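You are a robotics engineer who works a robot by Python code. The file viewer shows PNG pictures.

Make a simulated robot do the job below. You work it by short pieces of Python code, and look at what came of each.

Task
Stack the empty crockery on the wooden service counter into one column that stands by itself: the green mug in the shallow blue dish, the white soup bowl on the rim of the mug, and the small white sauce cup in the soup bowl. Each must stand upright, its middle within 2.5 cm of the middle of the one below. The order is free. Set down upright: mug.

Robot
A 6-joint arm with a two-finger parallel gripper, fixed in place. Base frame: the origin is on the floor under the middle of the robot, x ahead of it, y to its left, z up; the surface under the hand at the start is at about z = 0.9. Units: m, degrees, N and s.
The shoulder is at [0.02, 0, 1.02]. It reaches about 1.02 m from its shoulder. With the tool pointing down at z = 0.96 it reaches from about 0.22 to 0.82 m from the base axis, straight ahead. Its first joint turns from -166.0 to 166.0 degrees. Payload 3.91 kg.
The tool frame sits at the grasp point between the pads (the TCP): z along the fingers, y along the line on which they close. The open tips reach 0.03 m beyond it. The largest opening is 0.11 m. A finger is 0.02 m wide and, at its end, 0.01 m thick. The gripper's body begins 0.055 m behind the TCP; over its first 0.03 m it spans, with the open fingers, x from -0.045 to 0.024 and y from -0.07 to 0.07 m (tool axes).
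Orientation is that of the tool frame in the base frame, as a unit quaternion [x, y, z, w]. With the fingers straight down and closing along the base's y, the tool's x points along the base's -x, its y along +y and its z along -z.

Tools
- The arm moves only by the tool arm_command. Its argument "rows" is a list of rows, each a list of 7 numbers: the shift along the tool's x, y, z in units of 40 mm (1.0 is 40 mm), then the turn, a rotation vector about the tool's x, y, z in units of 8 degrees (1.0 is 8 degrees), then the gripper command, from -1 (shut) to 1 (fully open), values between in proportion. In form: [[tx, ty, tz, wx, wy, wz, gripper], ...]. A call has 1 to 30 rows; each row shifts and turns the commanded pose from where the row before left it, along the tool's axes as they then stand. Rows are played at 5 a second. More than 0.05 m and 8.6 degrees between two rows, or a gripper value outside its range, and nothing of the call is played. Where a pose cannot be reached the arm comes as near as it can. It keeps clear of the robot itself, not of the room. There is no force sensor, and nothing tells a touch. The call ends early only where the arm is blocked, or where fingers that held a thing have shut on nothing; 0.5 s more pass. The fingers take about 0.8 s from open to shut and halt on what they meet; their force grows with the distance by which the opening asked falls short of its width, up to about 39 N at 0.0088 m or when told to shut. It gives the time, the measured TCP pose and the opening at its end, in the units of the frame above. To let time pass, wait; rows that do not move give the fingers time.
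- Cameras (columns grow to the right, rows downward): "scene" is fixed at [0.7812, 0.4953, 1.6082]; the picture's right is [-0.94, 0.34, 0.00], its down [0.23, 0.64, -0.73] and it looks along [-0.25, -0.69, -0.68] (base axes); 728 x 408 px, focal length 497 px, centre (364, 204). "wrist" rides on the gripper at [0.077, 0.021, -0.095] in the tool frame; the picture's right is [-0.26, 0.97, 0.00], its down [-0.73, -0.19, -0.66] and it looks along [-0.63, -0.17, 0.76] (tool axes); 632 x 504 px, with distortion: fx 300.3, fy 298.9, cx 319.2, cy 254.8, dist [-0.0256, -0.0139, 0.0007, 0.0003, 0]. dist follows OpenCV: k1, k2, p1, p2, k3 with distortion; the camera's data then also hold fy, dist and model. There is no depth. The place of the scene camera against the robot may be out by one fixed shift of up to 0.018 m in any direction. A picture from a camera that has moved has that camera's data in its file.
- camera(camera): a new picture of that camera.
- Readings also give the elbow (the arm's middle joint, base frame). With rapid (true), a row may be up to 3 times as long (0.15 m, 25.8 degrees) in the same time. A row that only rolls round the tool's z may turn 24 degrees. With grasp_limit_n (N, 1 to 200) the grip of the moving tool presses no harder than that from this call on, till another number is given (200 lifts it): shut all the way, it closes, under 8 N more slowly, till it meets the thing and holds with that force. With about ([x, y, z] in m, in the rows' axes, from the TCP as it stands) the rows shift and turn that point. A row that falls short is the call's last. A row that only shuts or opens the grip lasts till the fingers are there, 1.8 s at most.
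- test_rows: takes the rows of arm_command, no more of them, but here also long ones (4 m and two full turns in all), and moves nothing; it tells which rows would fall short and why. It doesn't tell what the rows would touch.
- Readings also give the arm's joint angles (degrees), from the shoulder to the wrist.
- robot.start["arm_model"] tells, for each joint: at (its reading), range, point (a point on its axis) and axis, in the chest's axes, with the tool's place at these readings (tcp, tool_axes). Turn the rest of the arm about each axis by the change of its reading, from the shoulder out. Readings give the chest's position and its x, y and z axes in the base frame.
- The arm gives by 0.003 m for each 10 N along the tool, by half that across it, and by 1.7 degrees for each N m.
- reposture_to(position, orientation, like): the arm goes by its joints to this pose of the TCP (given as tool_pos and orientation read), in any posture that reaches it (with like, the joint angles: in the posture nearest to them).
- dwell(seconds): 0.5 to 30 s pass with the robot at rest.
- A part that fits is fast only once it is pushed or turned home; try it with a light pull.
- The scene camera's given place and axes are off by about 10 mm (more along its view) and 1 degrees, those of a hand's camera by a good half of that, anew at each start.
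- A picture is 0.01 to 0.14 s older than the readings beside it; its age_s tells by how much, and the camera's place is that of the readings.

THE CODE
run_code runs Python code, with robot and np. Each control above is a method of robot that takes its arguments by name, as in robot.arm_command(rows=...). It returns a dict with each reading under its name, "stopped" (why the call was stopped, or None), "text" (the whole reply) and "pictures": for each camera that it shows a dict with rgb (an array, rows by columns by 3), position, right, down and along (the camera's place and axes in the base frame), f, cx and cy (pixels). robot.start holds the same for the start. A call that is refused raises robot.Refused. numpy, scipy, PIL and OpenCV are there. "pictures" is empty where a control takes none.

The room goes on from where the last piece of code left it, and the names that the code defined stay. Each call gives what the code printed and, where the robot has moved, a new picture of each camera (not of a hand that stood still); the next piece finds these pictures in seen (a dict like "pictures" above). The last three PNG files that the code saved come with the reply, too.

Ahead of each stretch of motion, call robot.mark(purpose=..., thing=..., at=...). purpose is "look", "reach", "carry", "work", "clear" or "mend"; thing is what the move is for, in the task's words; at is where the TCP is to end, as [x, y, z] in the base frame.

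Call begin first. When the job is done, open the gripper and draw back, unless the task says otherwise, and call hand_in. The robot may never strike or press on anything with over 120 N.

Request:
begin()

```text
The code runs in /workdir/runs/start0.
time: 0.0
tool_pos: [0.4369, -0.1123, 1.2173]
orientation: [0.0, 1.0, 0.0, 0.001]
width: 0.1099
joint angles: [15.1, 8.4, 0.0, 79.9, 0.0, 91.7, -15.1]
elbow: [0.0507, -0.0098, 1.4423]
chest position: [0.0005, 0.0, 1.0194]
chest axes: [[1.0, 0.0, 0.0], [0.0, 1.0, 0.0], [0.0, 0.0, 1.0]]
at 0 s; pictures: scene, wrist
```

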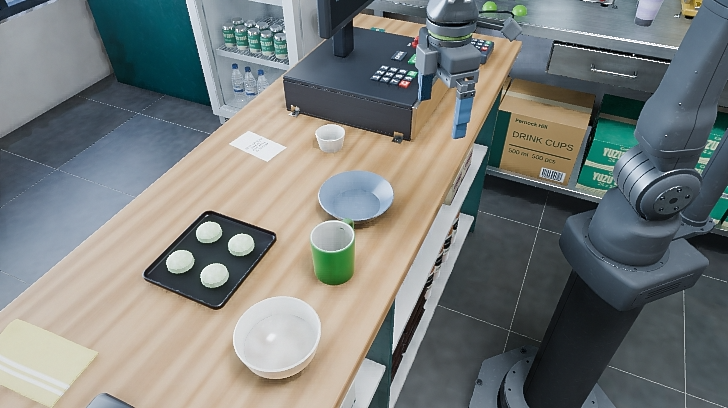

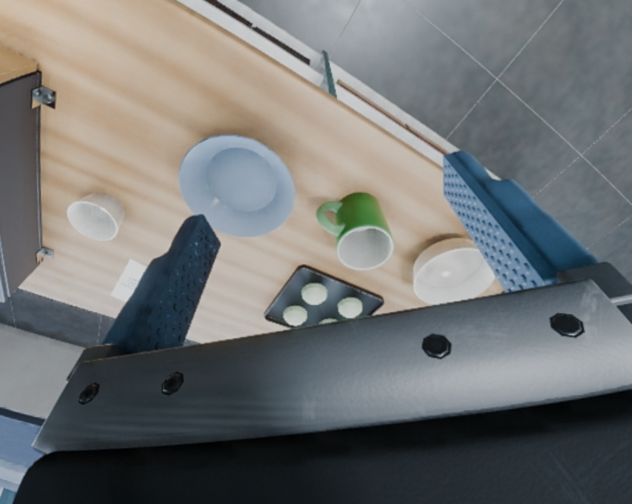

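```python
from PIL import Image
import cv2
s=robot.start
for k,v in s.items():
    if k!='pictures': print(k, v)
for c,p in s['pictures'].items():
    print(c,{k:(v if k!='rgb' else v.shape) for k,v in p.items()})
P0=s['pictures']
def crop(p,box,sc,name):
    im=Image.fromarray(p['rgb']).crop(box)
    im=im.resize((im.width*sc,im.height*sc),Image.BICUBIC); im.save(name)
crop(P0['scene'],(210,100,430,400),4,'a.png')
crop(P0['wrist'],(40,100,520,330),3,'b.png')
```

```text
stopped None
text time: 0.0
tool_pos: [0.4369, -0.1123, 1.2173]
orientation: [0.0, 1.0, 0.0, 0.001]
width: 0.1099
joint angles: [15.1, 8.4, 0.0, 79.9, 0.0, 91.7, -15.1]
elbow: [0.0507, -0.0098, 1.4423]
chest position: [0.0005, 0.0, 1.0194]
chest axes: [[1.0, 0.0, 0.0], [0.0, 1.0, 0.0], [0.0, 0.0, 1.0]]
time 0.0
tool_pos [0.4369, -0.1123, 1.2173]
orientation [0.0, 1.0, 0.0, 0.001]
width 0.1099
joint angles [15.1, 8.4, 0.0, 79.9, 0.0, 91.7, -15.1]
elbow [0.0507, -0.0098, 1.4423]
chest position [0.0005, 0.0, 1.0194]
chest axes [[1.0, 0.0, 0.0], [0.0, 1.0, 0.0], [0.0, 0.0, 1.0]]
arm_model {'at': [15.06, 8.38, 0.0, 79.88, 0.03, 91.67, -15.09], 'range': [[-164.0, 164.0], [-84.0, 118.0], [0.0, 0.0], [2.0, 152.0], [-164.0, 164.0], [-115.0, 115.0], [-172.0, 172.0]], 'point': [[0.02, 0.0, -0.17], [0.02, 0.0, 0.0], [0.0377, -0.0048, 0.1247], [0.0504, -0.0082, 0.4199], [0.1749, -0.0417, 0.3938], [0.4374, -0.1123, 0.402], [0.4375, -0.1123, 0.332]], 'axis': [[0.0, 0.0, -1.0], [0.2598, 0.9656, 0.0], [0.0, 0.0, 0.0], [0.2598, 0.9656, 0.0], [0.9652, -0.2597, 0.0303], [0.2598, 0.9657, 0.0006], [0.0014, 0.0003, -1.0]], 'slides': [False, False, False, False, False, False, False], 'tcp': [0.4377, -0.1123, 0.197], 'tool_axes': [[-1.0, -0.0005, -0.0014], [-0.0005, 1.0, 0.0003], [0.0014, 0.0003, -1.0]]}
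scene {'position': array([0.7812, 0.4953, 1.6082]), 'right': array([-0.9401,  0.3408,  0.    ]), 'down': array([ 0.2317,  0.6392, -0.7333]), 'along': array([-0.2499, -0.6894, -0.6799]), 'f': 497.2, 'cx': 364.0, 'cy': 204.0, 'age_s': 0.032, 'rgb': (408, 728, 3)}
wrist {'position': array([ 0.3624, -0.0911,  1.3105]), 'right': array([2.570e-01, 9.664e-01, 2.000e-04]), 'down': array([ 0.7286, -0.1938,  0.6568]), 'along': array([ 0.6349, -0.1687, -0.754 ]), 'f': 300.3, 'cx': 319.2, 'cy': 254.8, 'fy': 298.9, 'dist': array([-0.0256, -0.0139,  0.0007,  0.0003,  0.    ]), 'model': 'radial', 'age_s': 0.033, 'rgb': (504, 632, 3)}
at 0 s; pictures: a.png, b.png
```

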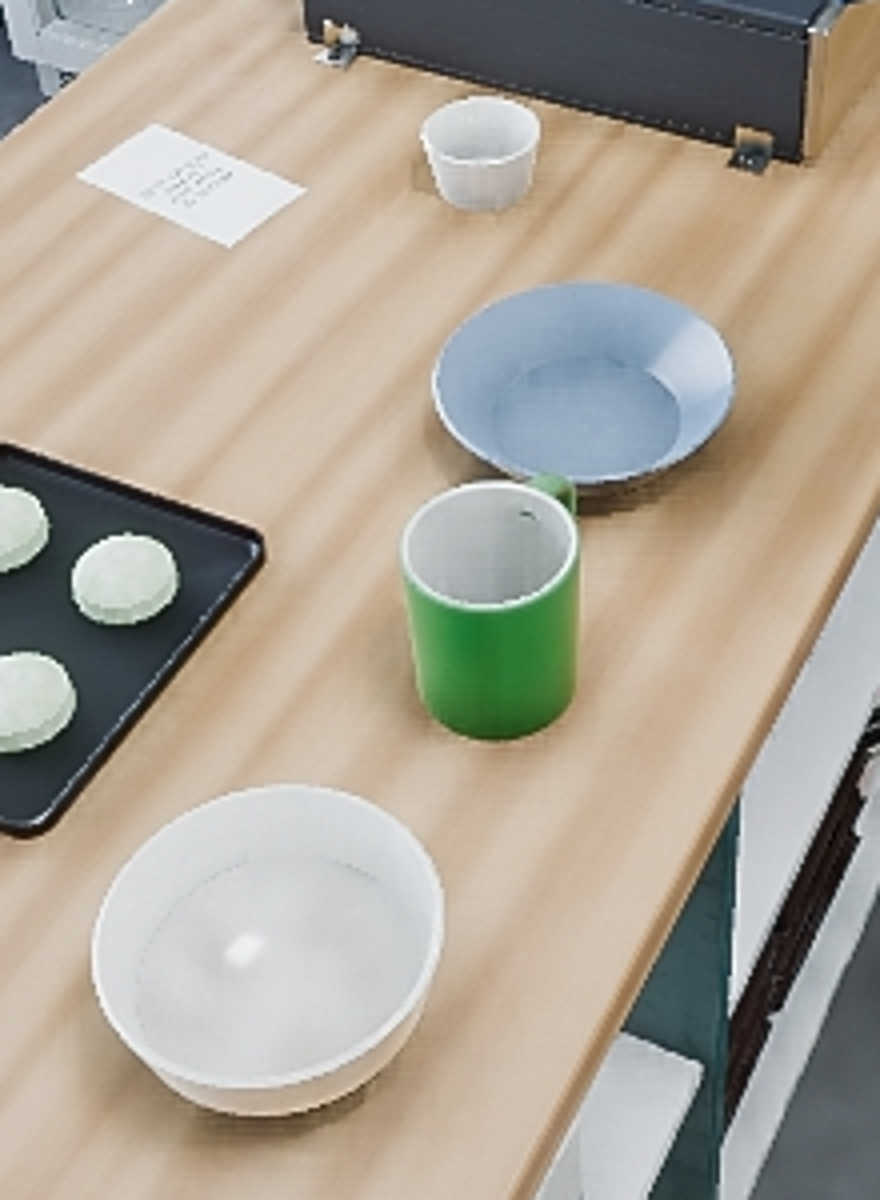

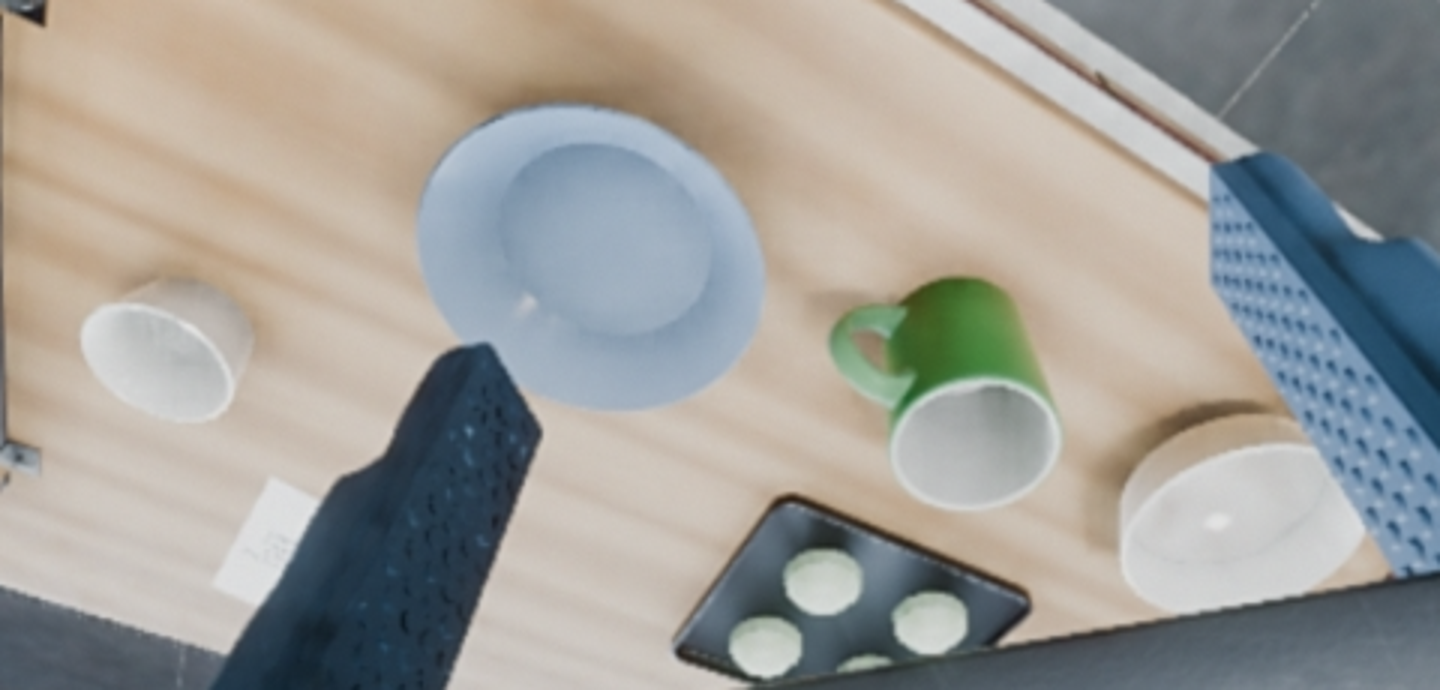

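```python
from scipy.optimize import least_squares
from scipy.spatial.transform import Rotation as R
from PIL import ImageDraw
def proj(p,X):
    X=np.atleast_2d(X)-p['position']
    x=X@p['right']/(X@p['along']); y=X@p['down']/(X@p['along'])
    if 'dist' in p:
        k1,k2,p1,p2,k3=p['dist']; r2=x*x+y*y; f=1+k1*r2+k2*r2*r2+k3*r2**3
        x,y=x*f+2*p1*x*y+p2*(r2+2*x*x), y*f+p1*(r2+2*y*y)+2*p2*x*y
    return np.c_[p['f']*x+p['cx'],p.get('fy',p['f'])*y+p['cy']]
def ray(p,uv):
    uv=np.atleast_2d(np.array(uv,float))
    K=np.array([[p['f'],0,p['cx']],[0,p.get('fy',p['f']),p['cy']],[0,0,1]])
    n=cv2.undistortPoints(uv.reshape(-1,1,2),K,np.array(p.get('dist',np.zeros(5)),float)).reshape(-1,2)
    d=n[:,:1]*p['right']+n[:,1:]*p['down']+p['along']
    return d/np.linalg.norm(d,axis=1,keepdims=True)
def onz(p,uv,z):
    d=ray(p,uv); t=(z-p['position'][2])/d[:,2]
    return p['position']+d*t[:,None]
def tri(ps,uvs):
    A=np.zeros((3,3));b=np.zeros(3)
    ds=[]
    for p,uv in zip(ps,uvs):
        d=ray(p,uv)[0];M=np.eye(3)-np.outer(d,d);A+=M;b+=M@p['position'];ds.append((M,p['position']))
    X=np.linalg.solve(A,b)
    return X,[np.linalg.norm(M@(X-o)) for M,o in ds]
def cfit(X):
    A=np.c_[2*X[:,:2],np.ones(len(X))];b=(X[:,:2]**2).sum(1)
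    c=np.linalg.lstsq(A,b,rcond=None)[0]; r=np.sqrt(c[2]+c[0]**2+c[1]**2)
    return c[:2],r,np.std(np.linalg.norm(X[:,:2]-c[:2],axis=1))
S=lambda l:np.array(l)/4+[210,100]
W=lambda l:np.array(l)/3+[40,100]
rims={
'dish':(S([(432,380),(460,322),(520,291),(590,281),(660,295),(715,330),(737,382),(715,435),(660,472),(595,485),(510,473),(455,432)]),
        W([(417,235),(440,165),(495,117),(565,102),(650,120),(725,180),(765,275),(745,350),(690,395),(615,411),(550,402),(440,315)])),
'mug':(S([(401,548),(418,505),(455,485),(497,480),(545,493),(579,540),(560,583),(520,604),(480,609),(430,592)]),
       W([(890,450),(908,408),(945,383),(990,377),(1035,392),(1061,437),(1045,478),(1005,503),(965,509),(912,490)])),
'bowl':(S([(92,950),(115,873),(180,812),(290,784),(380,812),(430,865),(445,925),(420,1000),(350,1063),(250,1090),(160,1065),(108,1010)]),
        W([(1119,550),(1140,500),(1190,463),(1260,442),(1310,447),(1362,540),(1320,580),(1170,608),(1135,588)])),
'cup':(S([(421,133),(440,105),(482,96),(522,104),(541,128),(522,155),(480,165),(440,157)]),
       W([(81,338),(95,310),(130,301),(180,318),(220,355),(235,392),(220,417),(185,423),(135,408),(98,375)]))}
for n,(a,b) in rims.items():
    print(n)
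    for z in np.arange(0.9,1.03,0.02):
        ca,ra,ea=cfit(onz(P0['scene'],a,z)); cb,rb,eb=cfit(onz(P0['wrist'],b,z))
        print(round(z,3),ca.round(4),round(ra,4),round(ea,4),'|',cb.round(4),round(rb,4),round(eb,4))
# table points
for a,b in [((305,190),(272,478)),((265,540),(788,495)),((752,160),(25,8)),((337,55),(22,457))]:
    print(tri([P0['scene'],P0['wrist']],[S(a),W(b)]))
```

```text
dish
0.9 [ 0.5263 -0.2572] 0.0815 0.0009 | [ 0.5516 -0.2709] 0.0881 0.001
0.92 [ 0.5335 -0.2359] 0.0792 0.0009 | [ 0.5423 -0.2621] 0.0838 0.001
0.94 [ 0.5407 -0.2147] 0.0769 0.0008 | [ 0.5331 -0.2534] 0.0795 0.0009
0.96 [ 0.5479 -0.1934] 0.0746 0.0008 | [ 0.5239 -0.2446] 0.0752 0.0009
0.98 [ 0.5551 -0.1722] 0.0723 0.0008 | [ 0.5147 -0.2358] 0.0709 0.0008
1.0 [ 0.5623 -0.1509] 0.07 0.0008 | [ 0.5055 -0.2271] 0.0666 0.0008
1.02 [ 0.5695 -0.1297] 0.0677 0.0007 | [ 0.4963 -0.2183] 0.0623 0.0007
mug
0.9 [ 0.6101 -0.1586] 0.0437 0.0007 | [ 0.7159 -0.1001] 0.051 0.0006
0.92 [ 0.6149 -0.1401] 0.0424 0.0006 | [ 0.6986 -0.0997] 0.0485 0.0005
0.94 [ 0.6197 -0.1216] 0.0412 0.0006 | [ 0.6814 -0.0992] 0.046 0.0005
0.96 [ 0.6246 -0.1032] 0.04 0.0006 | [ 0.6642 -0.0988] 0.0436 0.0005
0.98 [ 0.6294 -0.0847] 0.0387 0.0006 | [ 0.647  -0.0984] 0.0411 0.0005
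1.0 [ 0.6342 -0.0662] 0.0375 0.0006 | [ 0.6298 -0.0979] 0.0386 0.0004
1.02 [ 0.6391 -0.0478] 0.0363 0.0005 | [ 0.6125 -0.0975] 0.0361 0.0004
bowl
0.9 [0.7597 0.0183] 0.0716 0.001 | [0.8354 0.0571] 0.08 0.0011
0.92 [0.7603 0.0318] 0.0696 0.001 | [0.8124 0.0499] 0.0761 0.001
0.94 [0.7609 0.0453] 0.0676 0.001 | [0.7893 0.0426] 0.0722 0.001
0.96 [0.7615 0.0588] 0.0656 0.0009 | [0.7663 0.0354] 0.0683 0.0009
0.98 [0.7621 0.0722] 0.0635 0.0009 | [0.7432 0.0282] 0.0644 0.0009
1.0 [0.7627 0.0857] 0.0615 0.0009 | [0.7202 0.021 ] 0.0605 0.0008
1.02 [0.7633 0.0992] 0.0595 0.0008 | [0.6972 0.0138] 0.0566 0.0008
cup
0.9 [ 0.5107 -0.4969] 0.0374 0.0004 | [ 0.5382 -0.5328] 0.0412 0.0008
0.92 [ 0.5183 -0.4689] 0.0364 0.0004 | [ 0.5297 -0.5112] 0.0392 0.0007
0.94 [ 0.526  -0.4409] 0.0353 0.0003 | [ 0.5211 -0.4897] 0.0372 0.0007
0.96 [ 0.5336 -0.4129] 0.0343 0.0003 | [ 0.5125 -0.4682] 0.0352 0.0007
0.98 [ 0.5412 -0.3848] 0.0332 0.0003 | [ 0.504  -0.4467] 0.0332 0.0006
1.0 [ 0.5489 -0.3568] 0.0321 0.0003 | [ 0.4954 -0.4252] 0.0312 0.0006
1.02 [ 0.5565 -0.3288] 0.0311 0.0003 | [ 0.4868 -0.4037] 0.0291 0.0005
(array([ 0.62571095, -0.51648158,  0.88691475]), [np.float64(0.01572866976162138), np.float64(0.01572866976162154)])
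(array([ 0.71695698, -0.21169651,  0.89784159]), [np.float64(0.009791232840686948), np.float64(0.009791232840686767)])
(array([ 0.35533967, -0.45520301,  0.88099584]), [np.float64(0.014701993529866288), np.float64(0.014701993529866378)])
(array([ 0.56838998, -0.65715532,  0.88918386]), [np.float64(0.01653485456653948), np.float64(0.016534854566539234)])
at 0 s; pictures: none, as the robot has not moved
```

```python
def toolR(r): return R.from_quat(r['orientation']).as_matrix()
def overlay(p,box,sc,name,polys=[],pts=[]):
    im=Image.fromarray(p['rgb']).crop(box); im=im.resize((im.width*sc,im.height*sc),Image.BICUBIC)
    d=ImageDraw.Draw(im)
    for X in polys:
        uv=(proj(p,X)-box[:2])*sc
        d.line([tuple(u) for u in uv],fill=(255,0,0),width=1)
    for X in pts:
        u=((proj(p,X)-box[:2])*sc)[0]; d.ellipse([u[0]-2,u[1]-2,u[0]+2,u[1]+2],fill=(255,0,0))
    im.save(name)
def fingers(r):
    w=r['width']/2;out=[]
    for sg in(1,-1):
        for yy in (w,w+0.01):
            L=np.array([[-.01,sg*yy,-.03],[-.01,sg*yy,.03],[.01,sg*yy,.03],[.01,sg*yy,-.03]])
            out.append(L@toolR(r).T+r['tool_pos'])
    return out
overlay(P0['scene'],(400,20,510,150),8,'a.png',fingers(s))
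overlay(P0['wrist'],(0,100,632,400),2,'b.png',fingers(s))
overlay(P0['scene'],(220,210,370,390),7,'c.png')
```

```text
at 0 s; pictures: a.png, b.png, c.png
```

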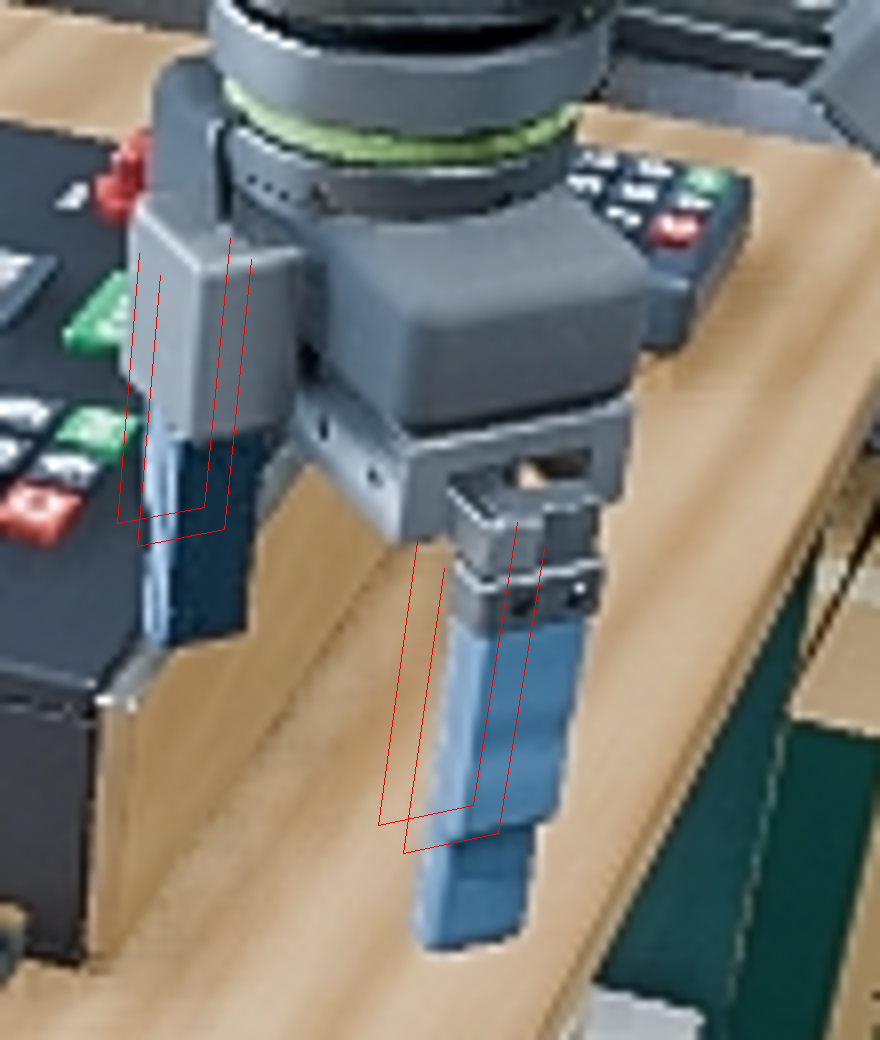

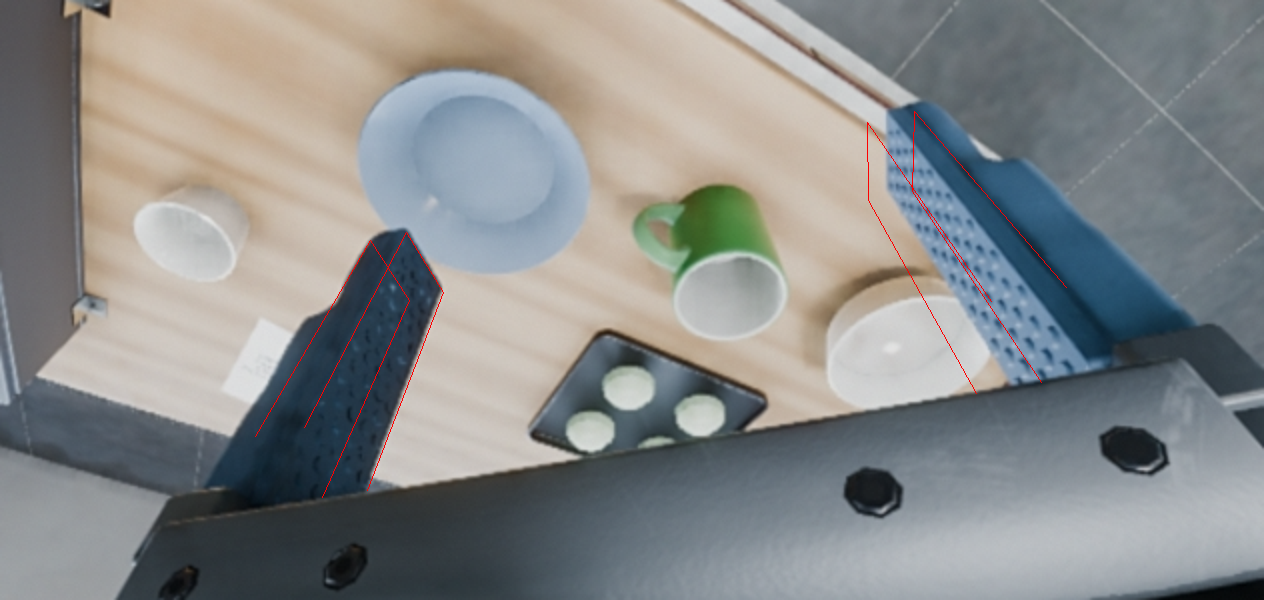

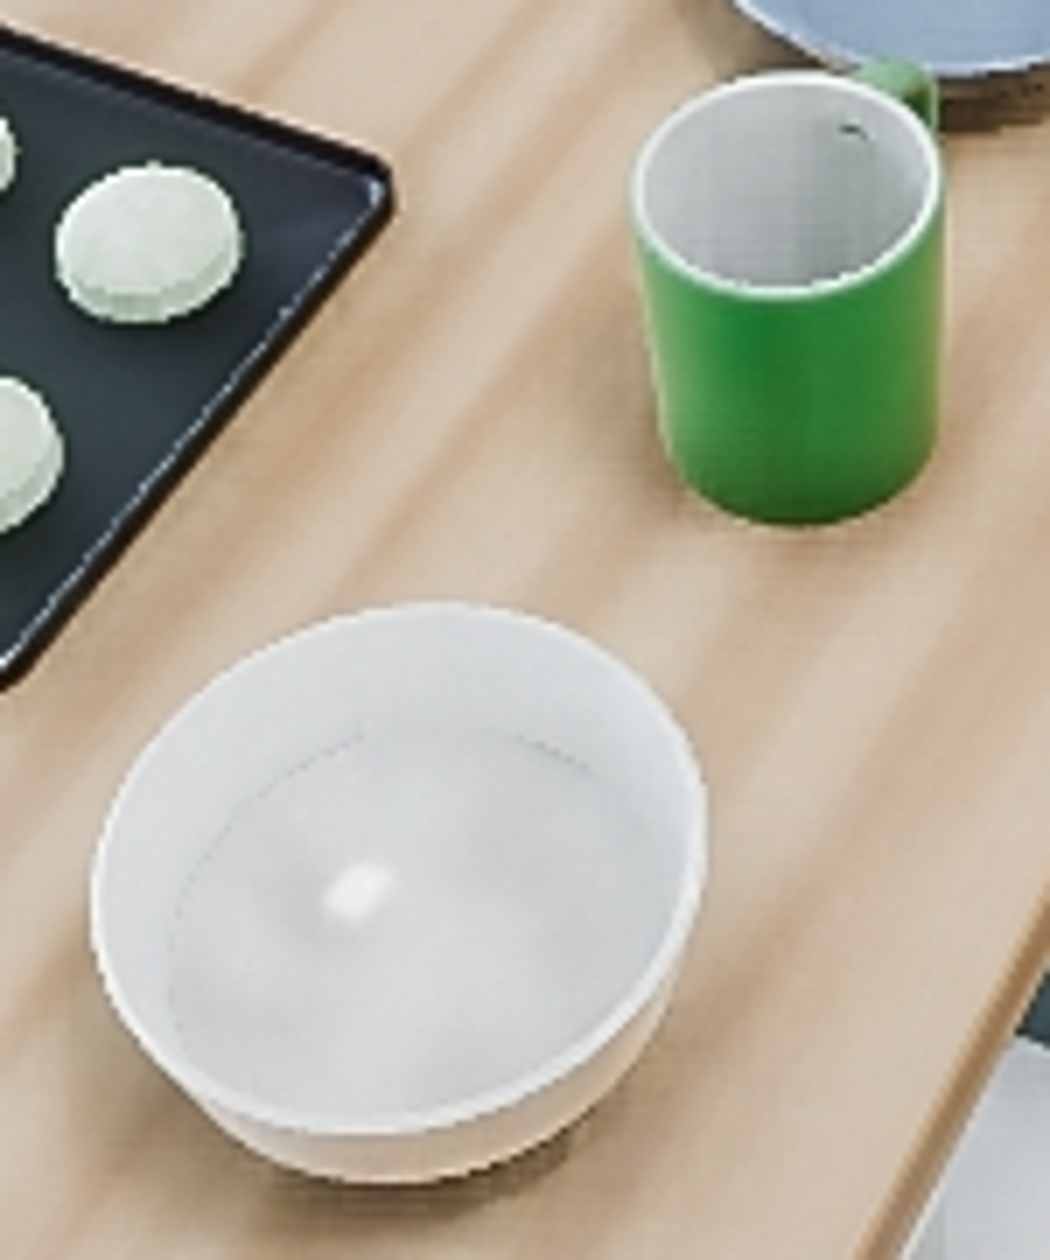

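```python
views={'s0':(P0['scene'],None),'w0':(P0['wrist'],s)}
def corr(v,x):
    p,r=views[v] if isinstance(v,str) else v
    q=dict(p)
    if r is None:
        Rm=R.from_rotvec(x[3:6]).as_matrix(); q['position']=p['position']+x[:3]
    else:
        T=toolR(r); Rm=R.from_rotvec(T@x[9:12]).as_matrix(); q['position']=p['position']+T@x[6:9]
    for k in('right','down','along'): q[k]=Rm@p[k]
    return q
circ0={'dish':[.535,-.25,.935,.079],'mug':[.635,-.095,.99,.04],'bowl':[.765,.04,.955,.067],'cup':[.52,-.48,.945,.036]}
cobs=[]
for n,(a,b) in rims.items(): cobs+= [(n,'s0',a),(n,'w0',b)]
pts0={};pobs=[]
def addpt(n,obs,table=False):
    pts0[n]=(tri([views[v][0] for v,_ in obs],[u for _,u in obs])[0],table)
    for v,u in obs: pobs.append((n,v,np.array(u,float)))
addpt('paperA',[('s0',S((305,190))),('w0',W((272,478)))],True)
addpt('paperB',[('s0',S((158,123))),('w0',W((213,586)))],True)
addpt('tray',[('s0',S((265,540))),('w0',W((788,495)))])
addpt('br1',[('s0',S((752,160))),('w0',W((25,8)))])
addpt('m1',[('s0',(240.8,243.8)),('w0',W((823,581)))])
addpt('m2',[('s0',(214.3,275)),('w0',W((930,623)))])
addpt('m3',[('s0',(208.8,232.2)),('w0',W((765,647)))])
kobs=[]
def tp(r,l): return toolR(r)@np.array(l)+r['tool_pos']
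for l,u in [((.01,-.055,.03),(203,214.5)),((-.01,-.055,.03),(220.7,244)),((.01,.055,.03),(443.7,155)),((-.01,.055,.03),(443.7,194.5))]:
    kobs.append(('w0',tp(s,l),np.array(u),1.5))
for l,u in [((0,.065,.03),(478,944)),((0,-.055,.03),(205,638))]:
    kobs.append(('s0',tp(s,l),np.array(u)/8+[400,20],1.0))
def BA(verbose=True):
    global CX,C,PT,ZT
    cn=list(circ0);pn=list(pts0)
    x0=np.r_[np.zeros(12),0.9,np.ravel([circ0[n] for n in cn]),np.ravel([pts0[n][0] for n in pn])]
    def un(x):
        c=dict(zip(cn,x[13:13+4*len(cn)].reshape(-1,4))); p=dict(zip(pn,x[13+4*len(cn):].reshape(-1,3))); return c,p
    def res(x,det=False):
        c,p=un(x); V={v:corr(v,x) for v in views}
        o=[('prior',np.r_[x[:3]/.014,x[3:6]/.015,x[6:9]/.005,x[9:12]/.009,(x[12]-.9)/.01])]
        for n,v,uv in cobs:
            X=onz(V[v],uv,c[n][2]); d=X[:,:2]-c[n][:2]; a=np.arctan2(d[:,1],d[:,0])
            f=lambda a:proj(V[v],np.c_[c[n][0]+c[n][3]*np.cos(a),c[n][1]+c[n][3]*np.sin(a),np.full(len(a),c[n][2])])
            u0=f(a);t=f(a+1e-3)-u0;t/=np.linalg.norm(t,axis=1,keepdims=True)
            e=uv-u0
            o.append((n+v,(e[:,0]*t[:,1]-e[:,1]*t[:,0])/.5*min(1,np.sqrt(12/len(uv)))))
        for n,v,u in pobs: o.append((n+v,(proj(V[v],p[n])[0]-u)/1.0))
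        for n in pn:
            if pts0[n][1]: o.append((n+'z',np.array([(p[n][2]-x[12])/.001])))
        for v,X,u,sg in kobs: o.append(('k'+v,(proj(V[v],X)[0]-u)/sg))
        return o if det else np.concatenate([a for _,a in o])
    sol=least_squares(res,x0,loss='soft_l1',f_scale=2,x_scale=.01)
    CX=sol.x;C,PT=un(sol.x);ZT=CX[12]
    sd=np.sqrt(np.diag(np.linalg.inv(sol.jac.T@sol.jac))); sc,_=un(sd)
    if verbose:
        print('cam',CX[:12].round(4),'table',ZT.round(4),sd[12].round(4))
        for n in C: print(n,C[n].round(4),sc[n].round(4))
        print({n:PT[n].round(3).tolist() for n in PT})
        print({n:round(float(np.sqrt(np.mean(a**2))),1) for n,a in res(sol.x,True)})
BA()
w=corr('w0',CX)
for z in (.94,.95,.96): print(onz(w,W([(830,345)]),z))
```

```text
cam [ 0.0009 -0.0151  0.0074 -0.0055  0.0052  0.0008 -0.0054 -0.0044  0.0023
 -0.0109  0.0154 -0.0003] table 0.8979 0.0056
dish [ 0.5321 -0.2528  0.9347  0.0789] [0.0023 0.0023 0.0038 0.0009]
mug [ 0.6285 -0.0989  0.9959  0.0382] [0.0029 0.0015 0.003  0.0005]
bowl [0.7589 0.0328 0.9593 0.0667] [0.0045 0.0025 0.0037 0.0009]
cup [ 0.5179 -0.4826  0.938   0.0363] [0.0028 0.0052 0.0046 0.0005]
{'paperA': [0.622, -0.515, 0.898], 'paperB': [0.694, -0.618, 0.898], 'tray': [0.71, -0.215, 0.909], 'br1': [0.361, -0.441, 0.91], 'm1': [0.78, -0.212, 0.915], 'm2': [0.839, -0.153, 0.915], 'm3': [0.835, -0.268, 0.913]}
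{'prior': 0.8, 'dishs0': 0.8, 'dishw0': 1.0, 'mugs0': 0.6, 'mugw0': 0.6, 'bowls0': 1.2, 'bowlw0': 1.3, 'cups0': 0.2, 'cupw0': 0.7, 'paperAs0': 0.3, 'paperAw0': 0.2, 'paperBs0': 0.4, 'paperBw0': 0.3, 'trays0': 0.9, 'trayw0': 0.8, 'br1s0': 1.1, 'br1w0': 0.5, 'm1s0': 0.1, 'm1w0': 0.1, 'm2s0': 0.2, 'm2w0': 0.3, 'm3s0': 0.3, 'm3w0': 0.4, 'paperAz': 0.1, 'paperBz': 0.0, 'kw0': 0.7, 'ks0': 0.5}
[[ 0.59386767 -0.15677923  0.94      ]]
[[ 0.58772769 -0.15511564  0.95      ]]
[[ 0.58158772 -0.15345205  0.96      ]]
at 0 s; pictures: none, as the robot has not moved
```

```python
from scipy.spatial.transform import Slerp
R0=R.from_quat([0,1,0,0])
def ori(yaw,tilt=0): return R.from_euler('z',yaw,degrees=True)*R0*R.from_euler('x',tilt,degrees=True)
def g_of(w): return float(np.clip(w/0.11*2-1,-1,1))
cur={'p':np.array(s['tool_pos']),'R':R.from_quat(s['orientation']),'g':1.0}
last=s
def plan(wps,Rend=None,g=None,step=0.035,blend=0.05,rspan=(0,1),gspan=(0,1),nmin=2):
    P=[cur['p']]+[np.array(w,float) for w in wps]
    D=[P[0]]
    for i in range(1,len(P)-1):
        a,b,c=P[i-1:i+2];la=np.linalg.norm(b-a);lc=np.linalg.norm(c-b)
        p0=b+(a-b)/la*min(blend,la*(.7 if i==1 else .5));p2=b+(c-b)/lc*min(blend,lc*(.7 if i==len(P)-2 else .5))
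        D+=[(1-t)**2*p0+2*t*(1-t)*b+t*t*p2 for t in np.linspace(0,1,15)]
    D=np.array(D+[P[-1]]);L=np.r_[0,np.cumsum(np.linalg.norm(np.diff(D,axis=0),axis=1)+1e-9)]
    Rend=cur['R'] if Rend is None else Rend; g=cur['g'] if g is None else g
    ang=np.degrees((cur['R'].inv()*Rend).magnitude())/(rspan[1]-rspan[0])
    n=max(nmin,int(np.ceil(max(L[-1]/step,ang/7)*1.34)))
    tt=np.linspace(0,1,401);v=np.minimum(1,np.minimum(tt,1-tt)/.25);ss=np.r_[0,np.cumsum((v[1:]+v[:-1])/2)];ss/=ss[-1]
    sl=Slerp([0,1],R.concatenate([cur['R'],Rend]))
    rows=[];p=cur['p'];Rc=cur['R']
    fr=lambda u,sp:float(np.clip((u-sp[0])/(sp[1]-sp[0]),0,1))
    for u in np.interp(np.arange(1,n+1)/n,tt,ss):
        q=np.array([np.interp(u*L[-1],L,D[:,k]) for k in range(3)]);Rn=sl(fr(u,rspan))
        rows.append([*map(float,Rc.inv().apply(q-p)/.04),*map(float,(Rc.inv()*Rn).as_rotvec(degrees=True)/8),cur['g']+(g-cur['g'])*fr(u,gspan)])
        p,Rc=q,Rn
    return rows,dict(p=p,R=Rc,g=g)
def go(wps,kw={},**k):
    global last
    rows,end=plan(wps,**k); assert len(rows)<=30,len(rows)
    last=robot.arm_command(rows=rows,**kw); cur.update(end)
    print(len(rows),'rows; stopped:',last['stopped'],'t',last['time'],last['tool_pos'],'err',(np.array(last['tool_pos'])-cur['p']).round(4),'rot',(cur['R'].inv()*R.from_quat(last['orientation'])).as_rotvec(degrees=True).round(2),'w',last['width'])
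    return last
def circle(c,n=72):
    a=np.linspace(0,2*np.pi,n+1);return np.c_[c[0]+c[3]*np.cos(a),c[1]+c[3]*np.sin(a),np.full(n+1,c[2])]
m=C['mug']
robot.mark(purpose='reach',thing='green mug',at=[float(m[0]),float(m[1]),0.978])
r1=go([[m[0],m[1],1.13],[m[0],m[1],1.07]],Rend=ori(35),blend=.1)
print(r1['pictures'].keys())
```

```text
10 rows; stopped: None t 2.5 [0.6281, -0.0989, 1.0689] err [-0.0004  0.     -0.0011] rot [ 0.07  0.14 -0.02] w 0.1099
dict_keys([])
at 2 s; pictures: scene, wrist
```

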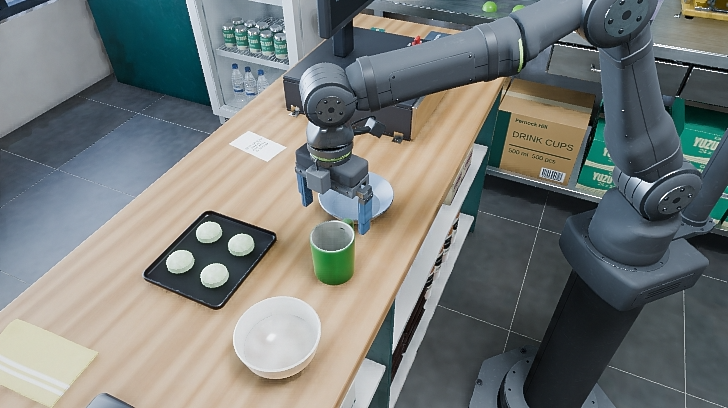

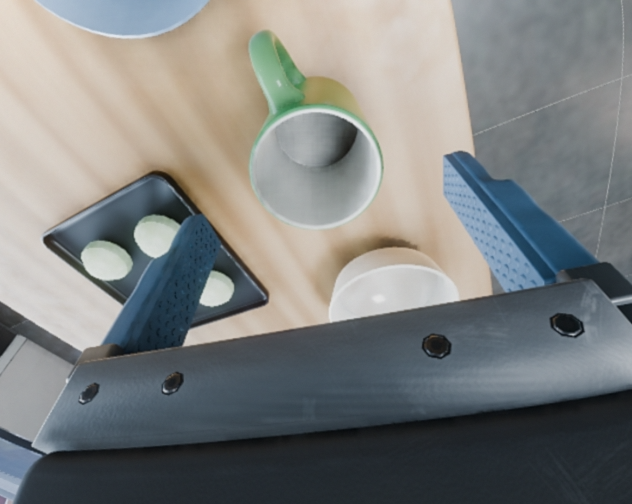

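```python
views['w1']=(seen['wrist'],r1);views['s1']=(seen['scene'],None)
cs=[circle(C[n]) for n in C]
overlay(corr('w1',CX),(20,0,480,340),3,'a.png',cs)
overlay(corr('s1',CX),(280,150,410,295),8,'b.png',fingers(r1))
overlay(corr('w1',CX),(230,20,470,330),4,'c.png')
```

```text
at 2 s; pictures: a.png, b.png, c.png
```

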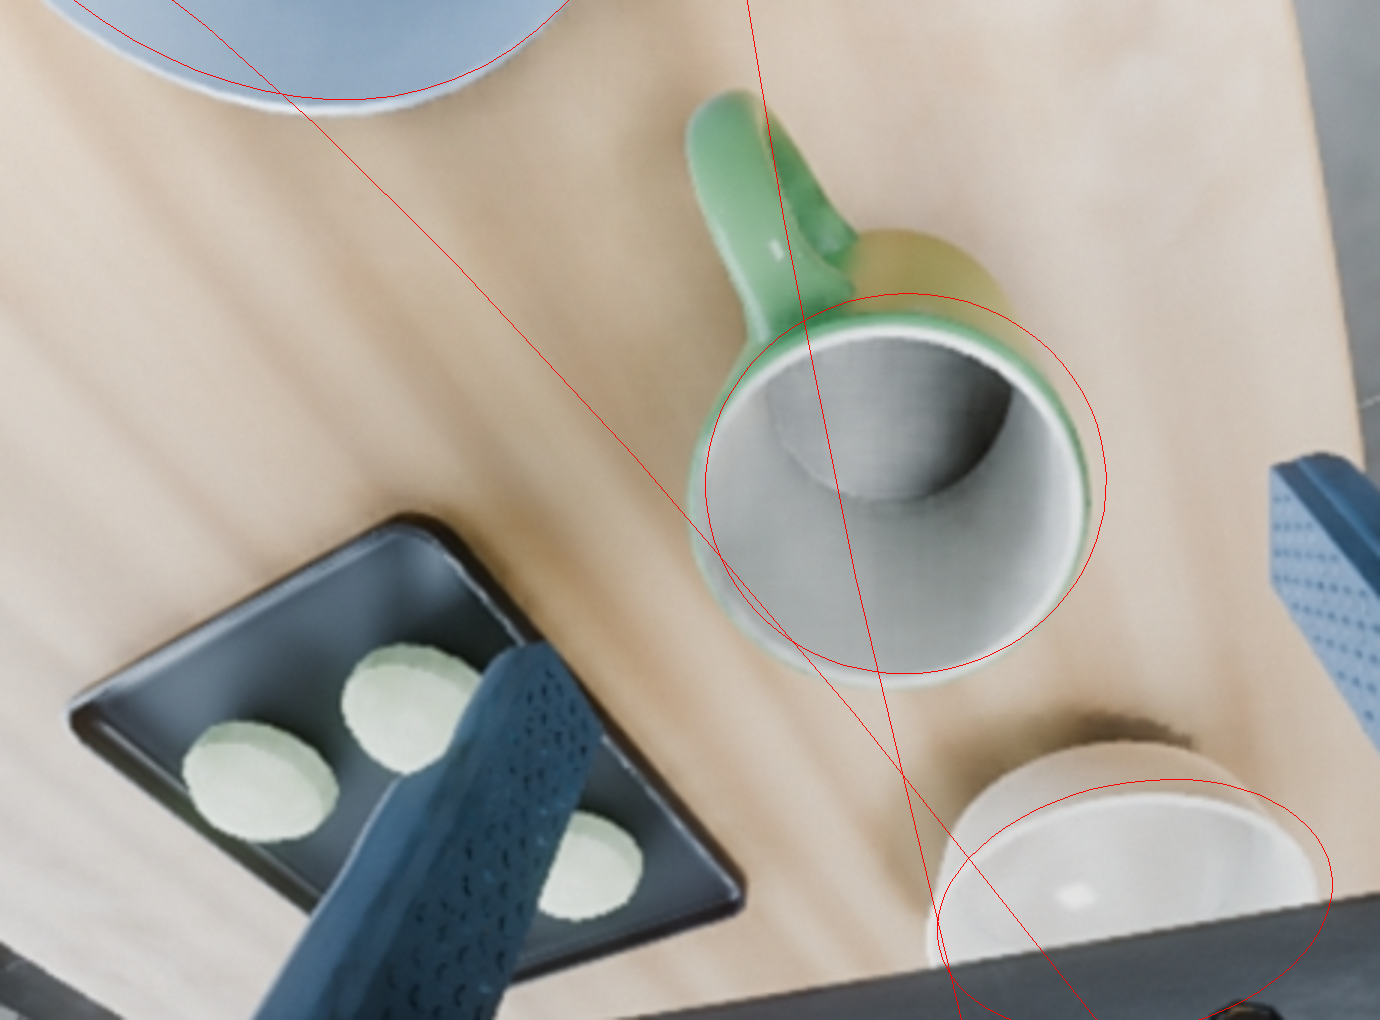

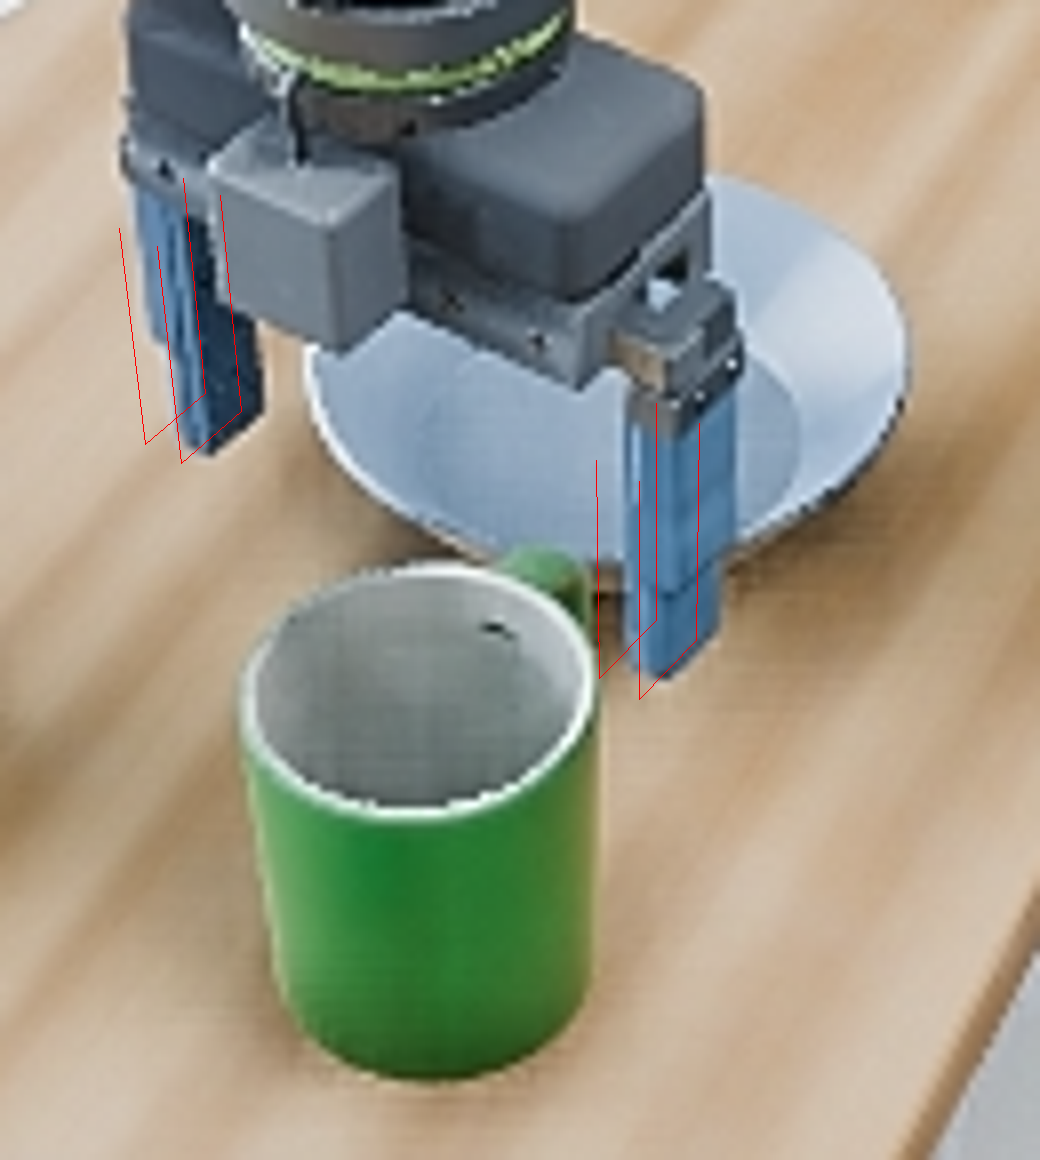

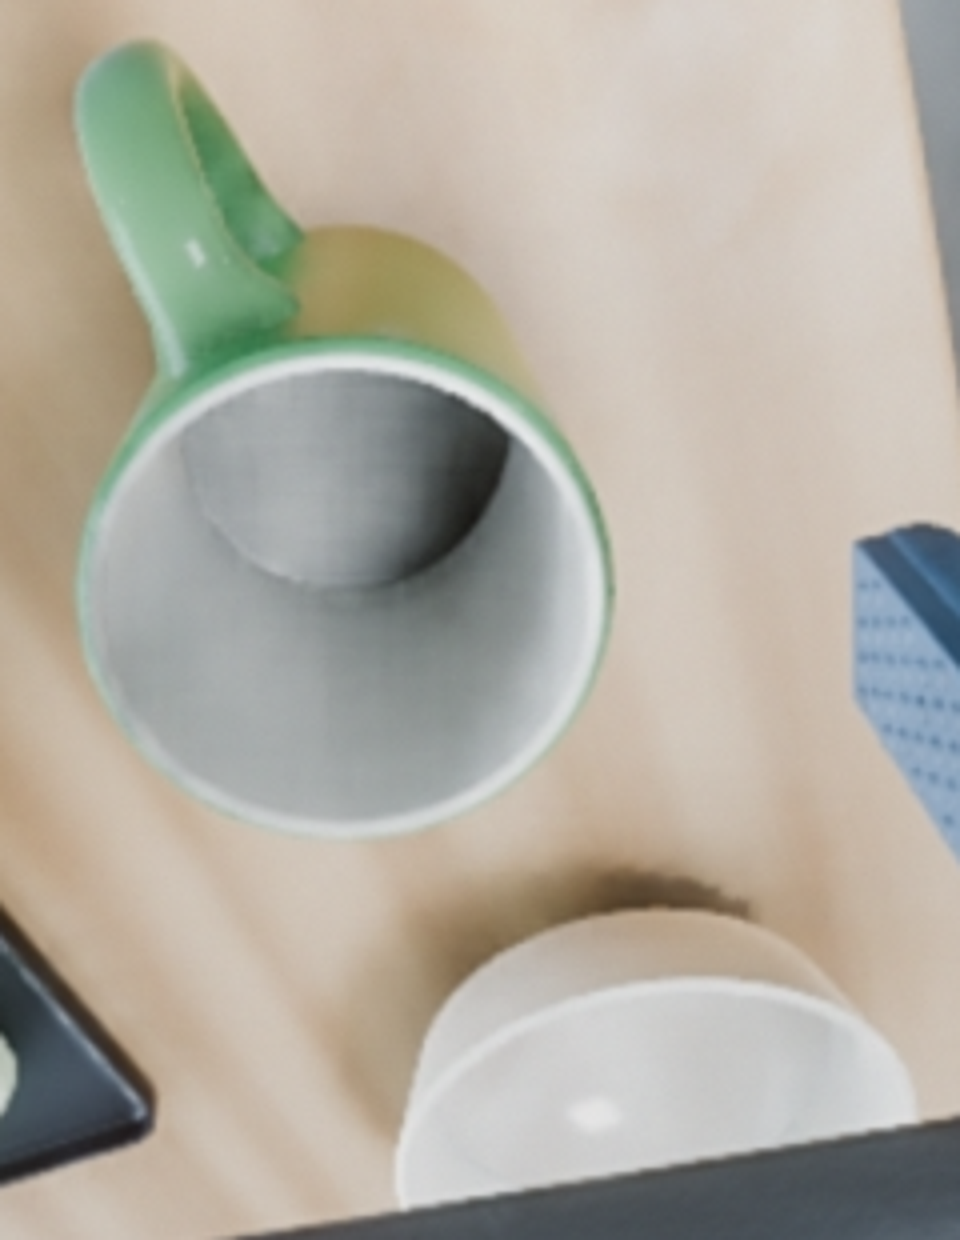

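```python
A=lambda l:np.array(l)/3+[20,0]; Cc=lambda l:np.array(l)/4+[230,20]; B=lambda l:np.array(l)/8+[280,150]
cobs+=[('mug','w1',Cc([(77,590),(100,490),(160,402),(240,355),(340,339),(450,358),(540,415),(595,500),(613,590),(590,700),(520,785),(440,826),(350,840),(240,820),(150,765),(95,680)])),
 ('dish','w1',A([(45,2),(100,44),(170,83),(250,109),(330,117),(410,109),(480,82),(540,38),(568,3)])),
 ('bowl','w1',Cc([(396,1180),(415,1115),(470,1055),(540,1012),(620,986),(700,976),(790,985),(860,1015),(905,1065),(915,1105)]))]
pobs+=[('tray','w1',A((412,514))),('m3','w1',A((260,782))),('m1','w1',A((416,709)))]
for l,u in [((-.01,.055,.03),(626,660)),((.01,.065,.03),(720,630)),((.01,-.055,.03),(265,408)),((-.01,-.055,.03),(207,456))]:
    kobs.append(('s1',tp(r1,l),B(u),.7))
BA()
cs=[circle(C[n]) for n in ('dish','mug','bowl')]
m=C['mug']
overlay(corr('w1',CX),(20,0,480,340),3,'a.png',cs+fingers(r1)+[circle([m[0],m[1],ZT,m[3]])])
overlay(corr('s1',CX),(280,150,410,295),8,'b.png',fingers(r1)+cs+[circle([m[0],m[1],ZT,m[3]])])
```

```text
cam [ 0.0103 -0.0099  0.0185 -0.0022 -0.0012 -0.0081 -0.0043 -0.0042  0.0036
 -0.0133  0.0036  0.0049] table 0.8965 0.0035
dish [ 0.5359 -0.2536  0.932   0.0796] [0.0008 0.0008 0.0012 0.0002]
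mug [ 0.6342 -0.0997  0.9943  0.0393] [0.0004 0.0004 0.0007 0.0002]
bowl [0.7682 0.0336 0.9586 0.0675] [0.0008 0.0007 0.0009 0.0003]
cup [ 0.5199 -0.4839  0.9361  0.0364] [0.0016 0.0022 0.0023 0.0003]
{'paperA': [0.625, -0.518, 0.896], 'paperB': [0.697, -0.622, 0.897], 'tray': [0.717, -0.221, 0.906], 'br1': [0.363, -0.439, 0.908], 'm1': [0.788, -0.217, 0.912], 'm2': [0.848, -0.155, 0.914], 'm3': [0.843, -0.272, 0.912]}
{'prior': 0.8, 'dishs0': 0.9, 'dishw0': 1.0, 'mugs0': 0.6, 'mugw0': 1.1, 'bowls0': 1.2, 'bowlw0': 1.5, 'cups0': 0.3, 'cupw0': 0.8, 'mugw1': 0.9, 'dishw1': 0.9, 'bowlw1': 0.9, 'paperAs0': 0.3, 'paperAw0': 0.1, 'paperBs0': 0.3, 'paperBw0': 0.3, 'trays0': 0.4, 'trayw0': 1.9, 'br1s0': 1.3, 'br1w0': 0.6, 'm1s0': 0.1, 'm1w0': 0.8, 'm2s0': 0.3, 'm2w0': 0.3, 'm3s0': 0.2, 'm3w0': 0.6, 'trayw1': 0.5, 'm3w1': 0.2, 'm1w1': 0.4, 'paperAz': 0.1, 'paperBz': 0.0, 'kw0': 0.4, 'ks0': 0.8, 'ks1': 0.4}
at 2 s; pictures: a.png, b.png
```

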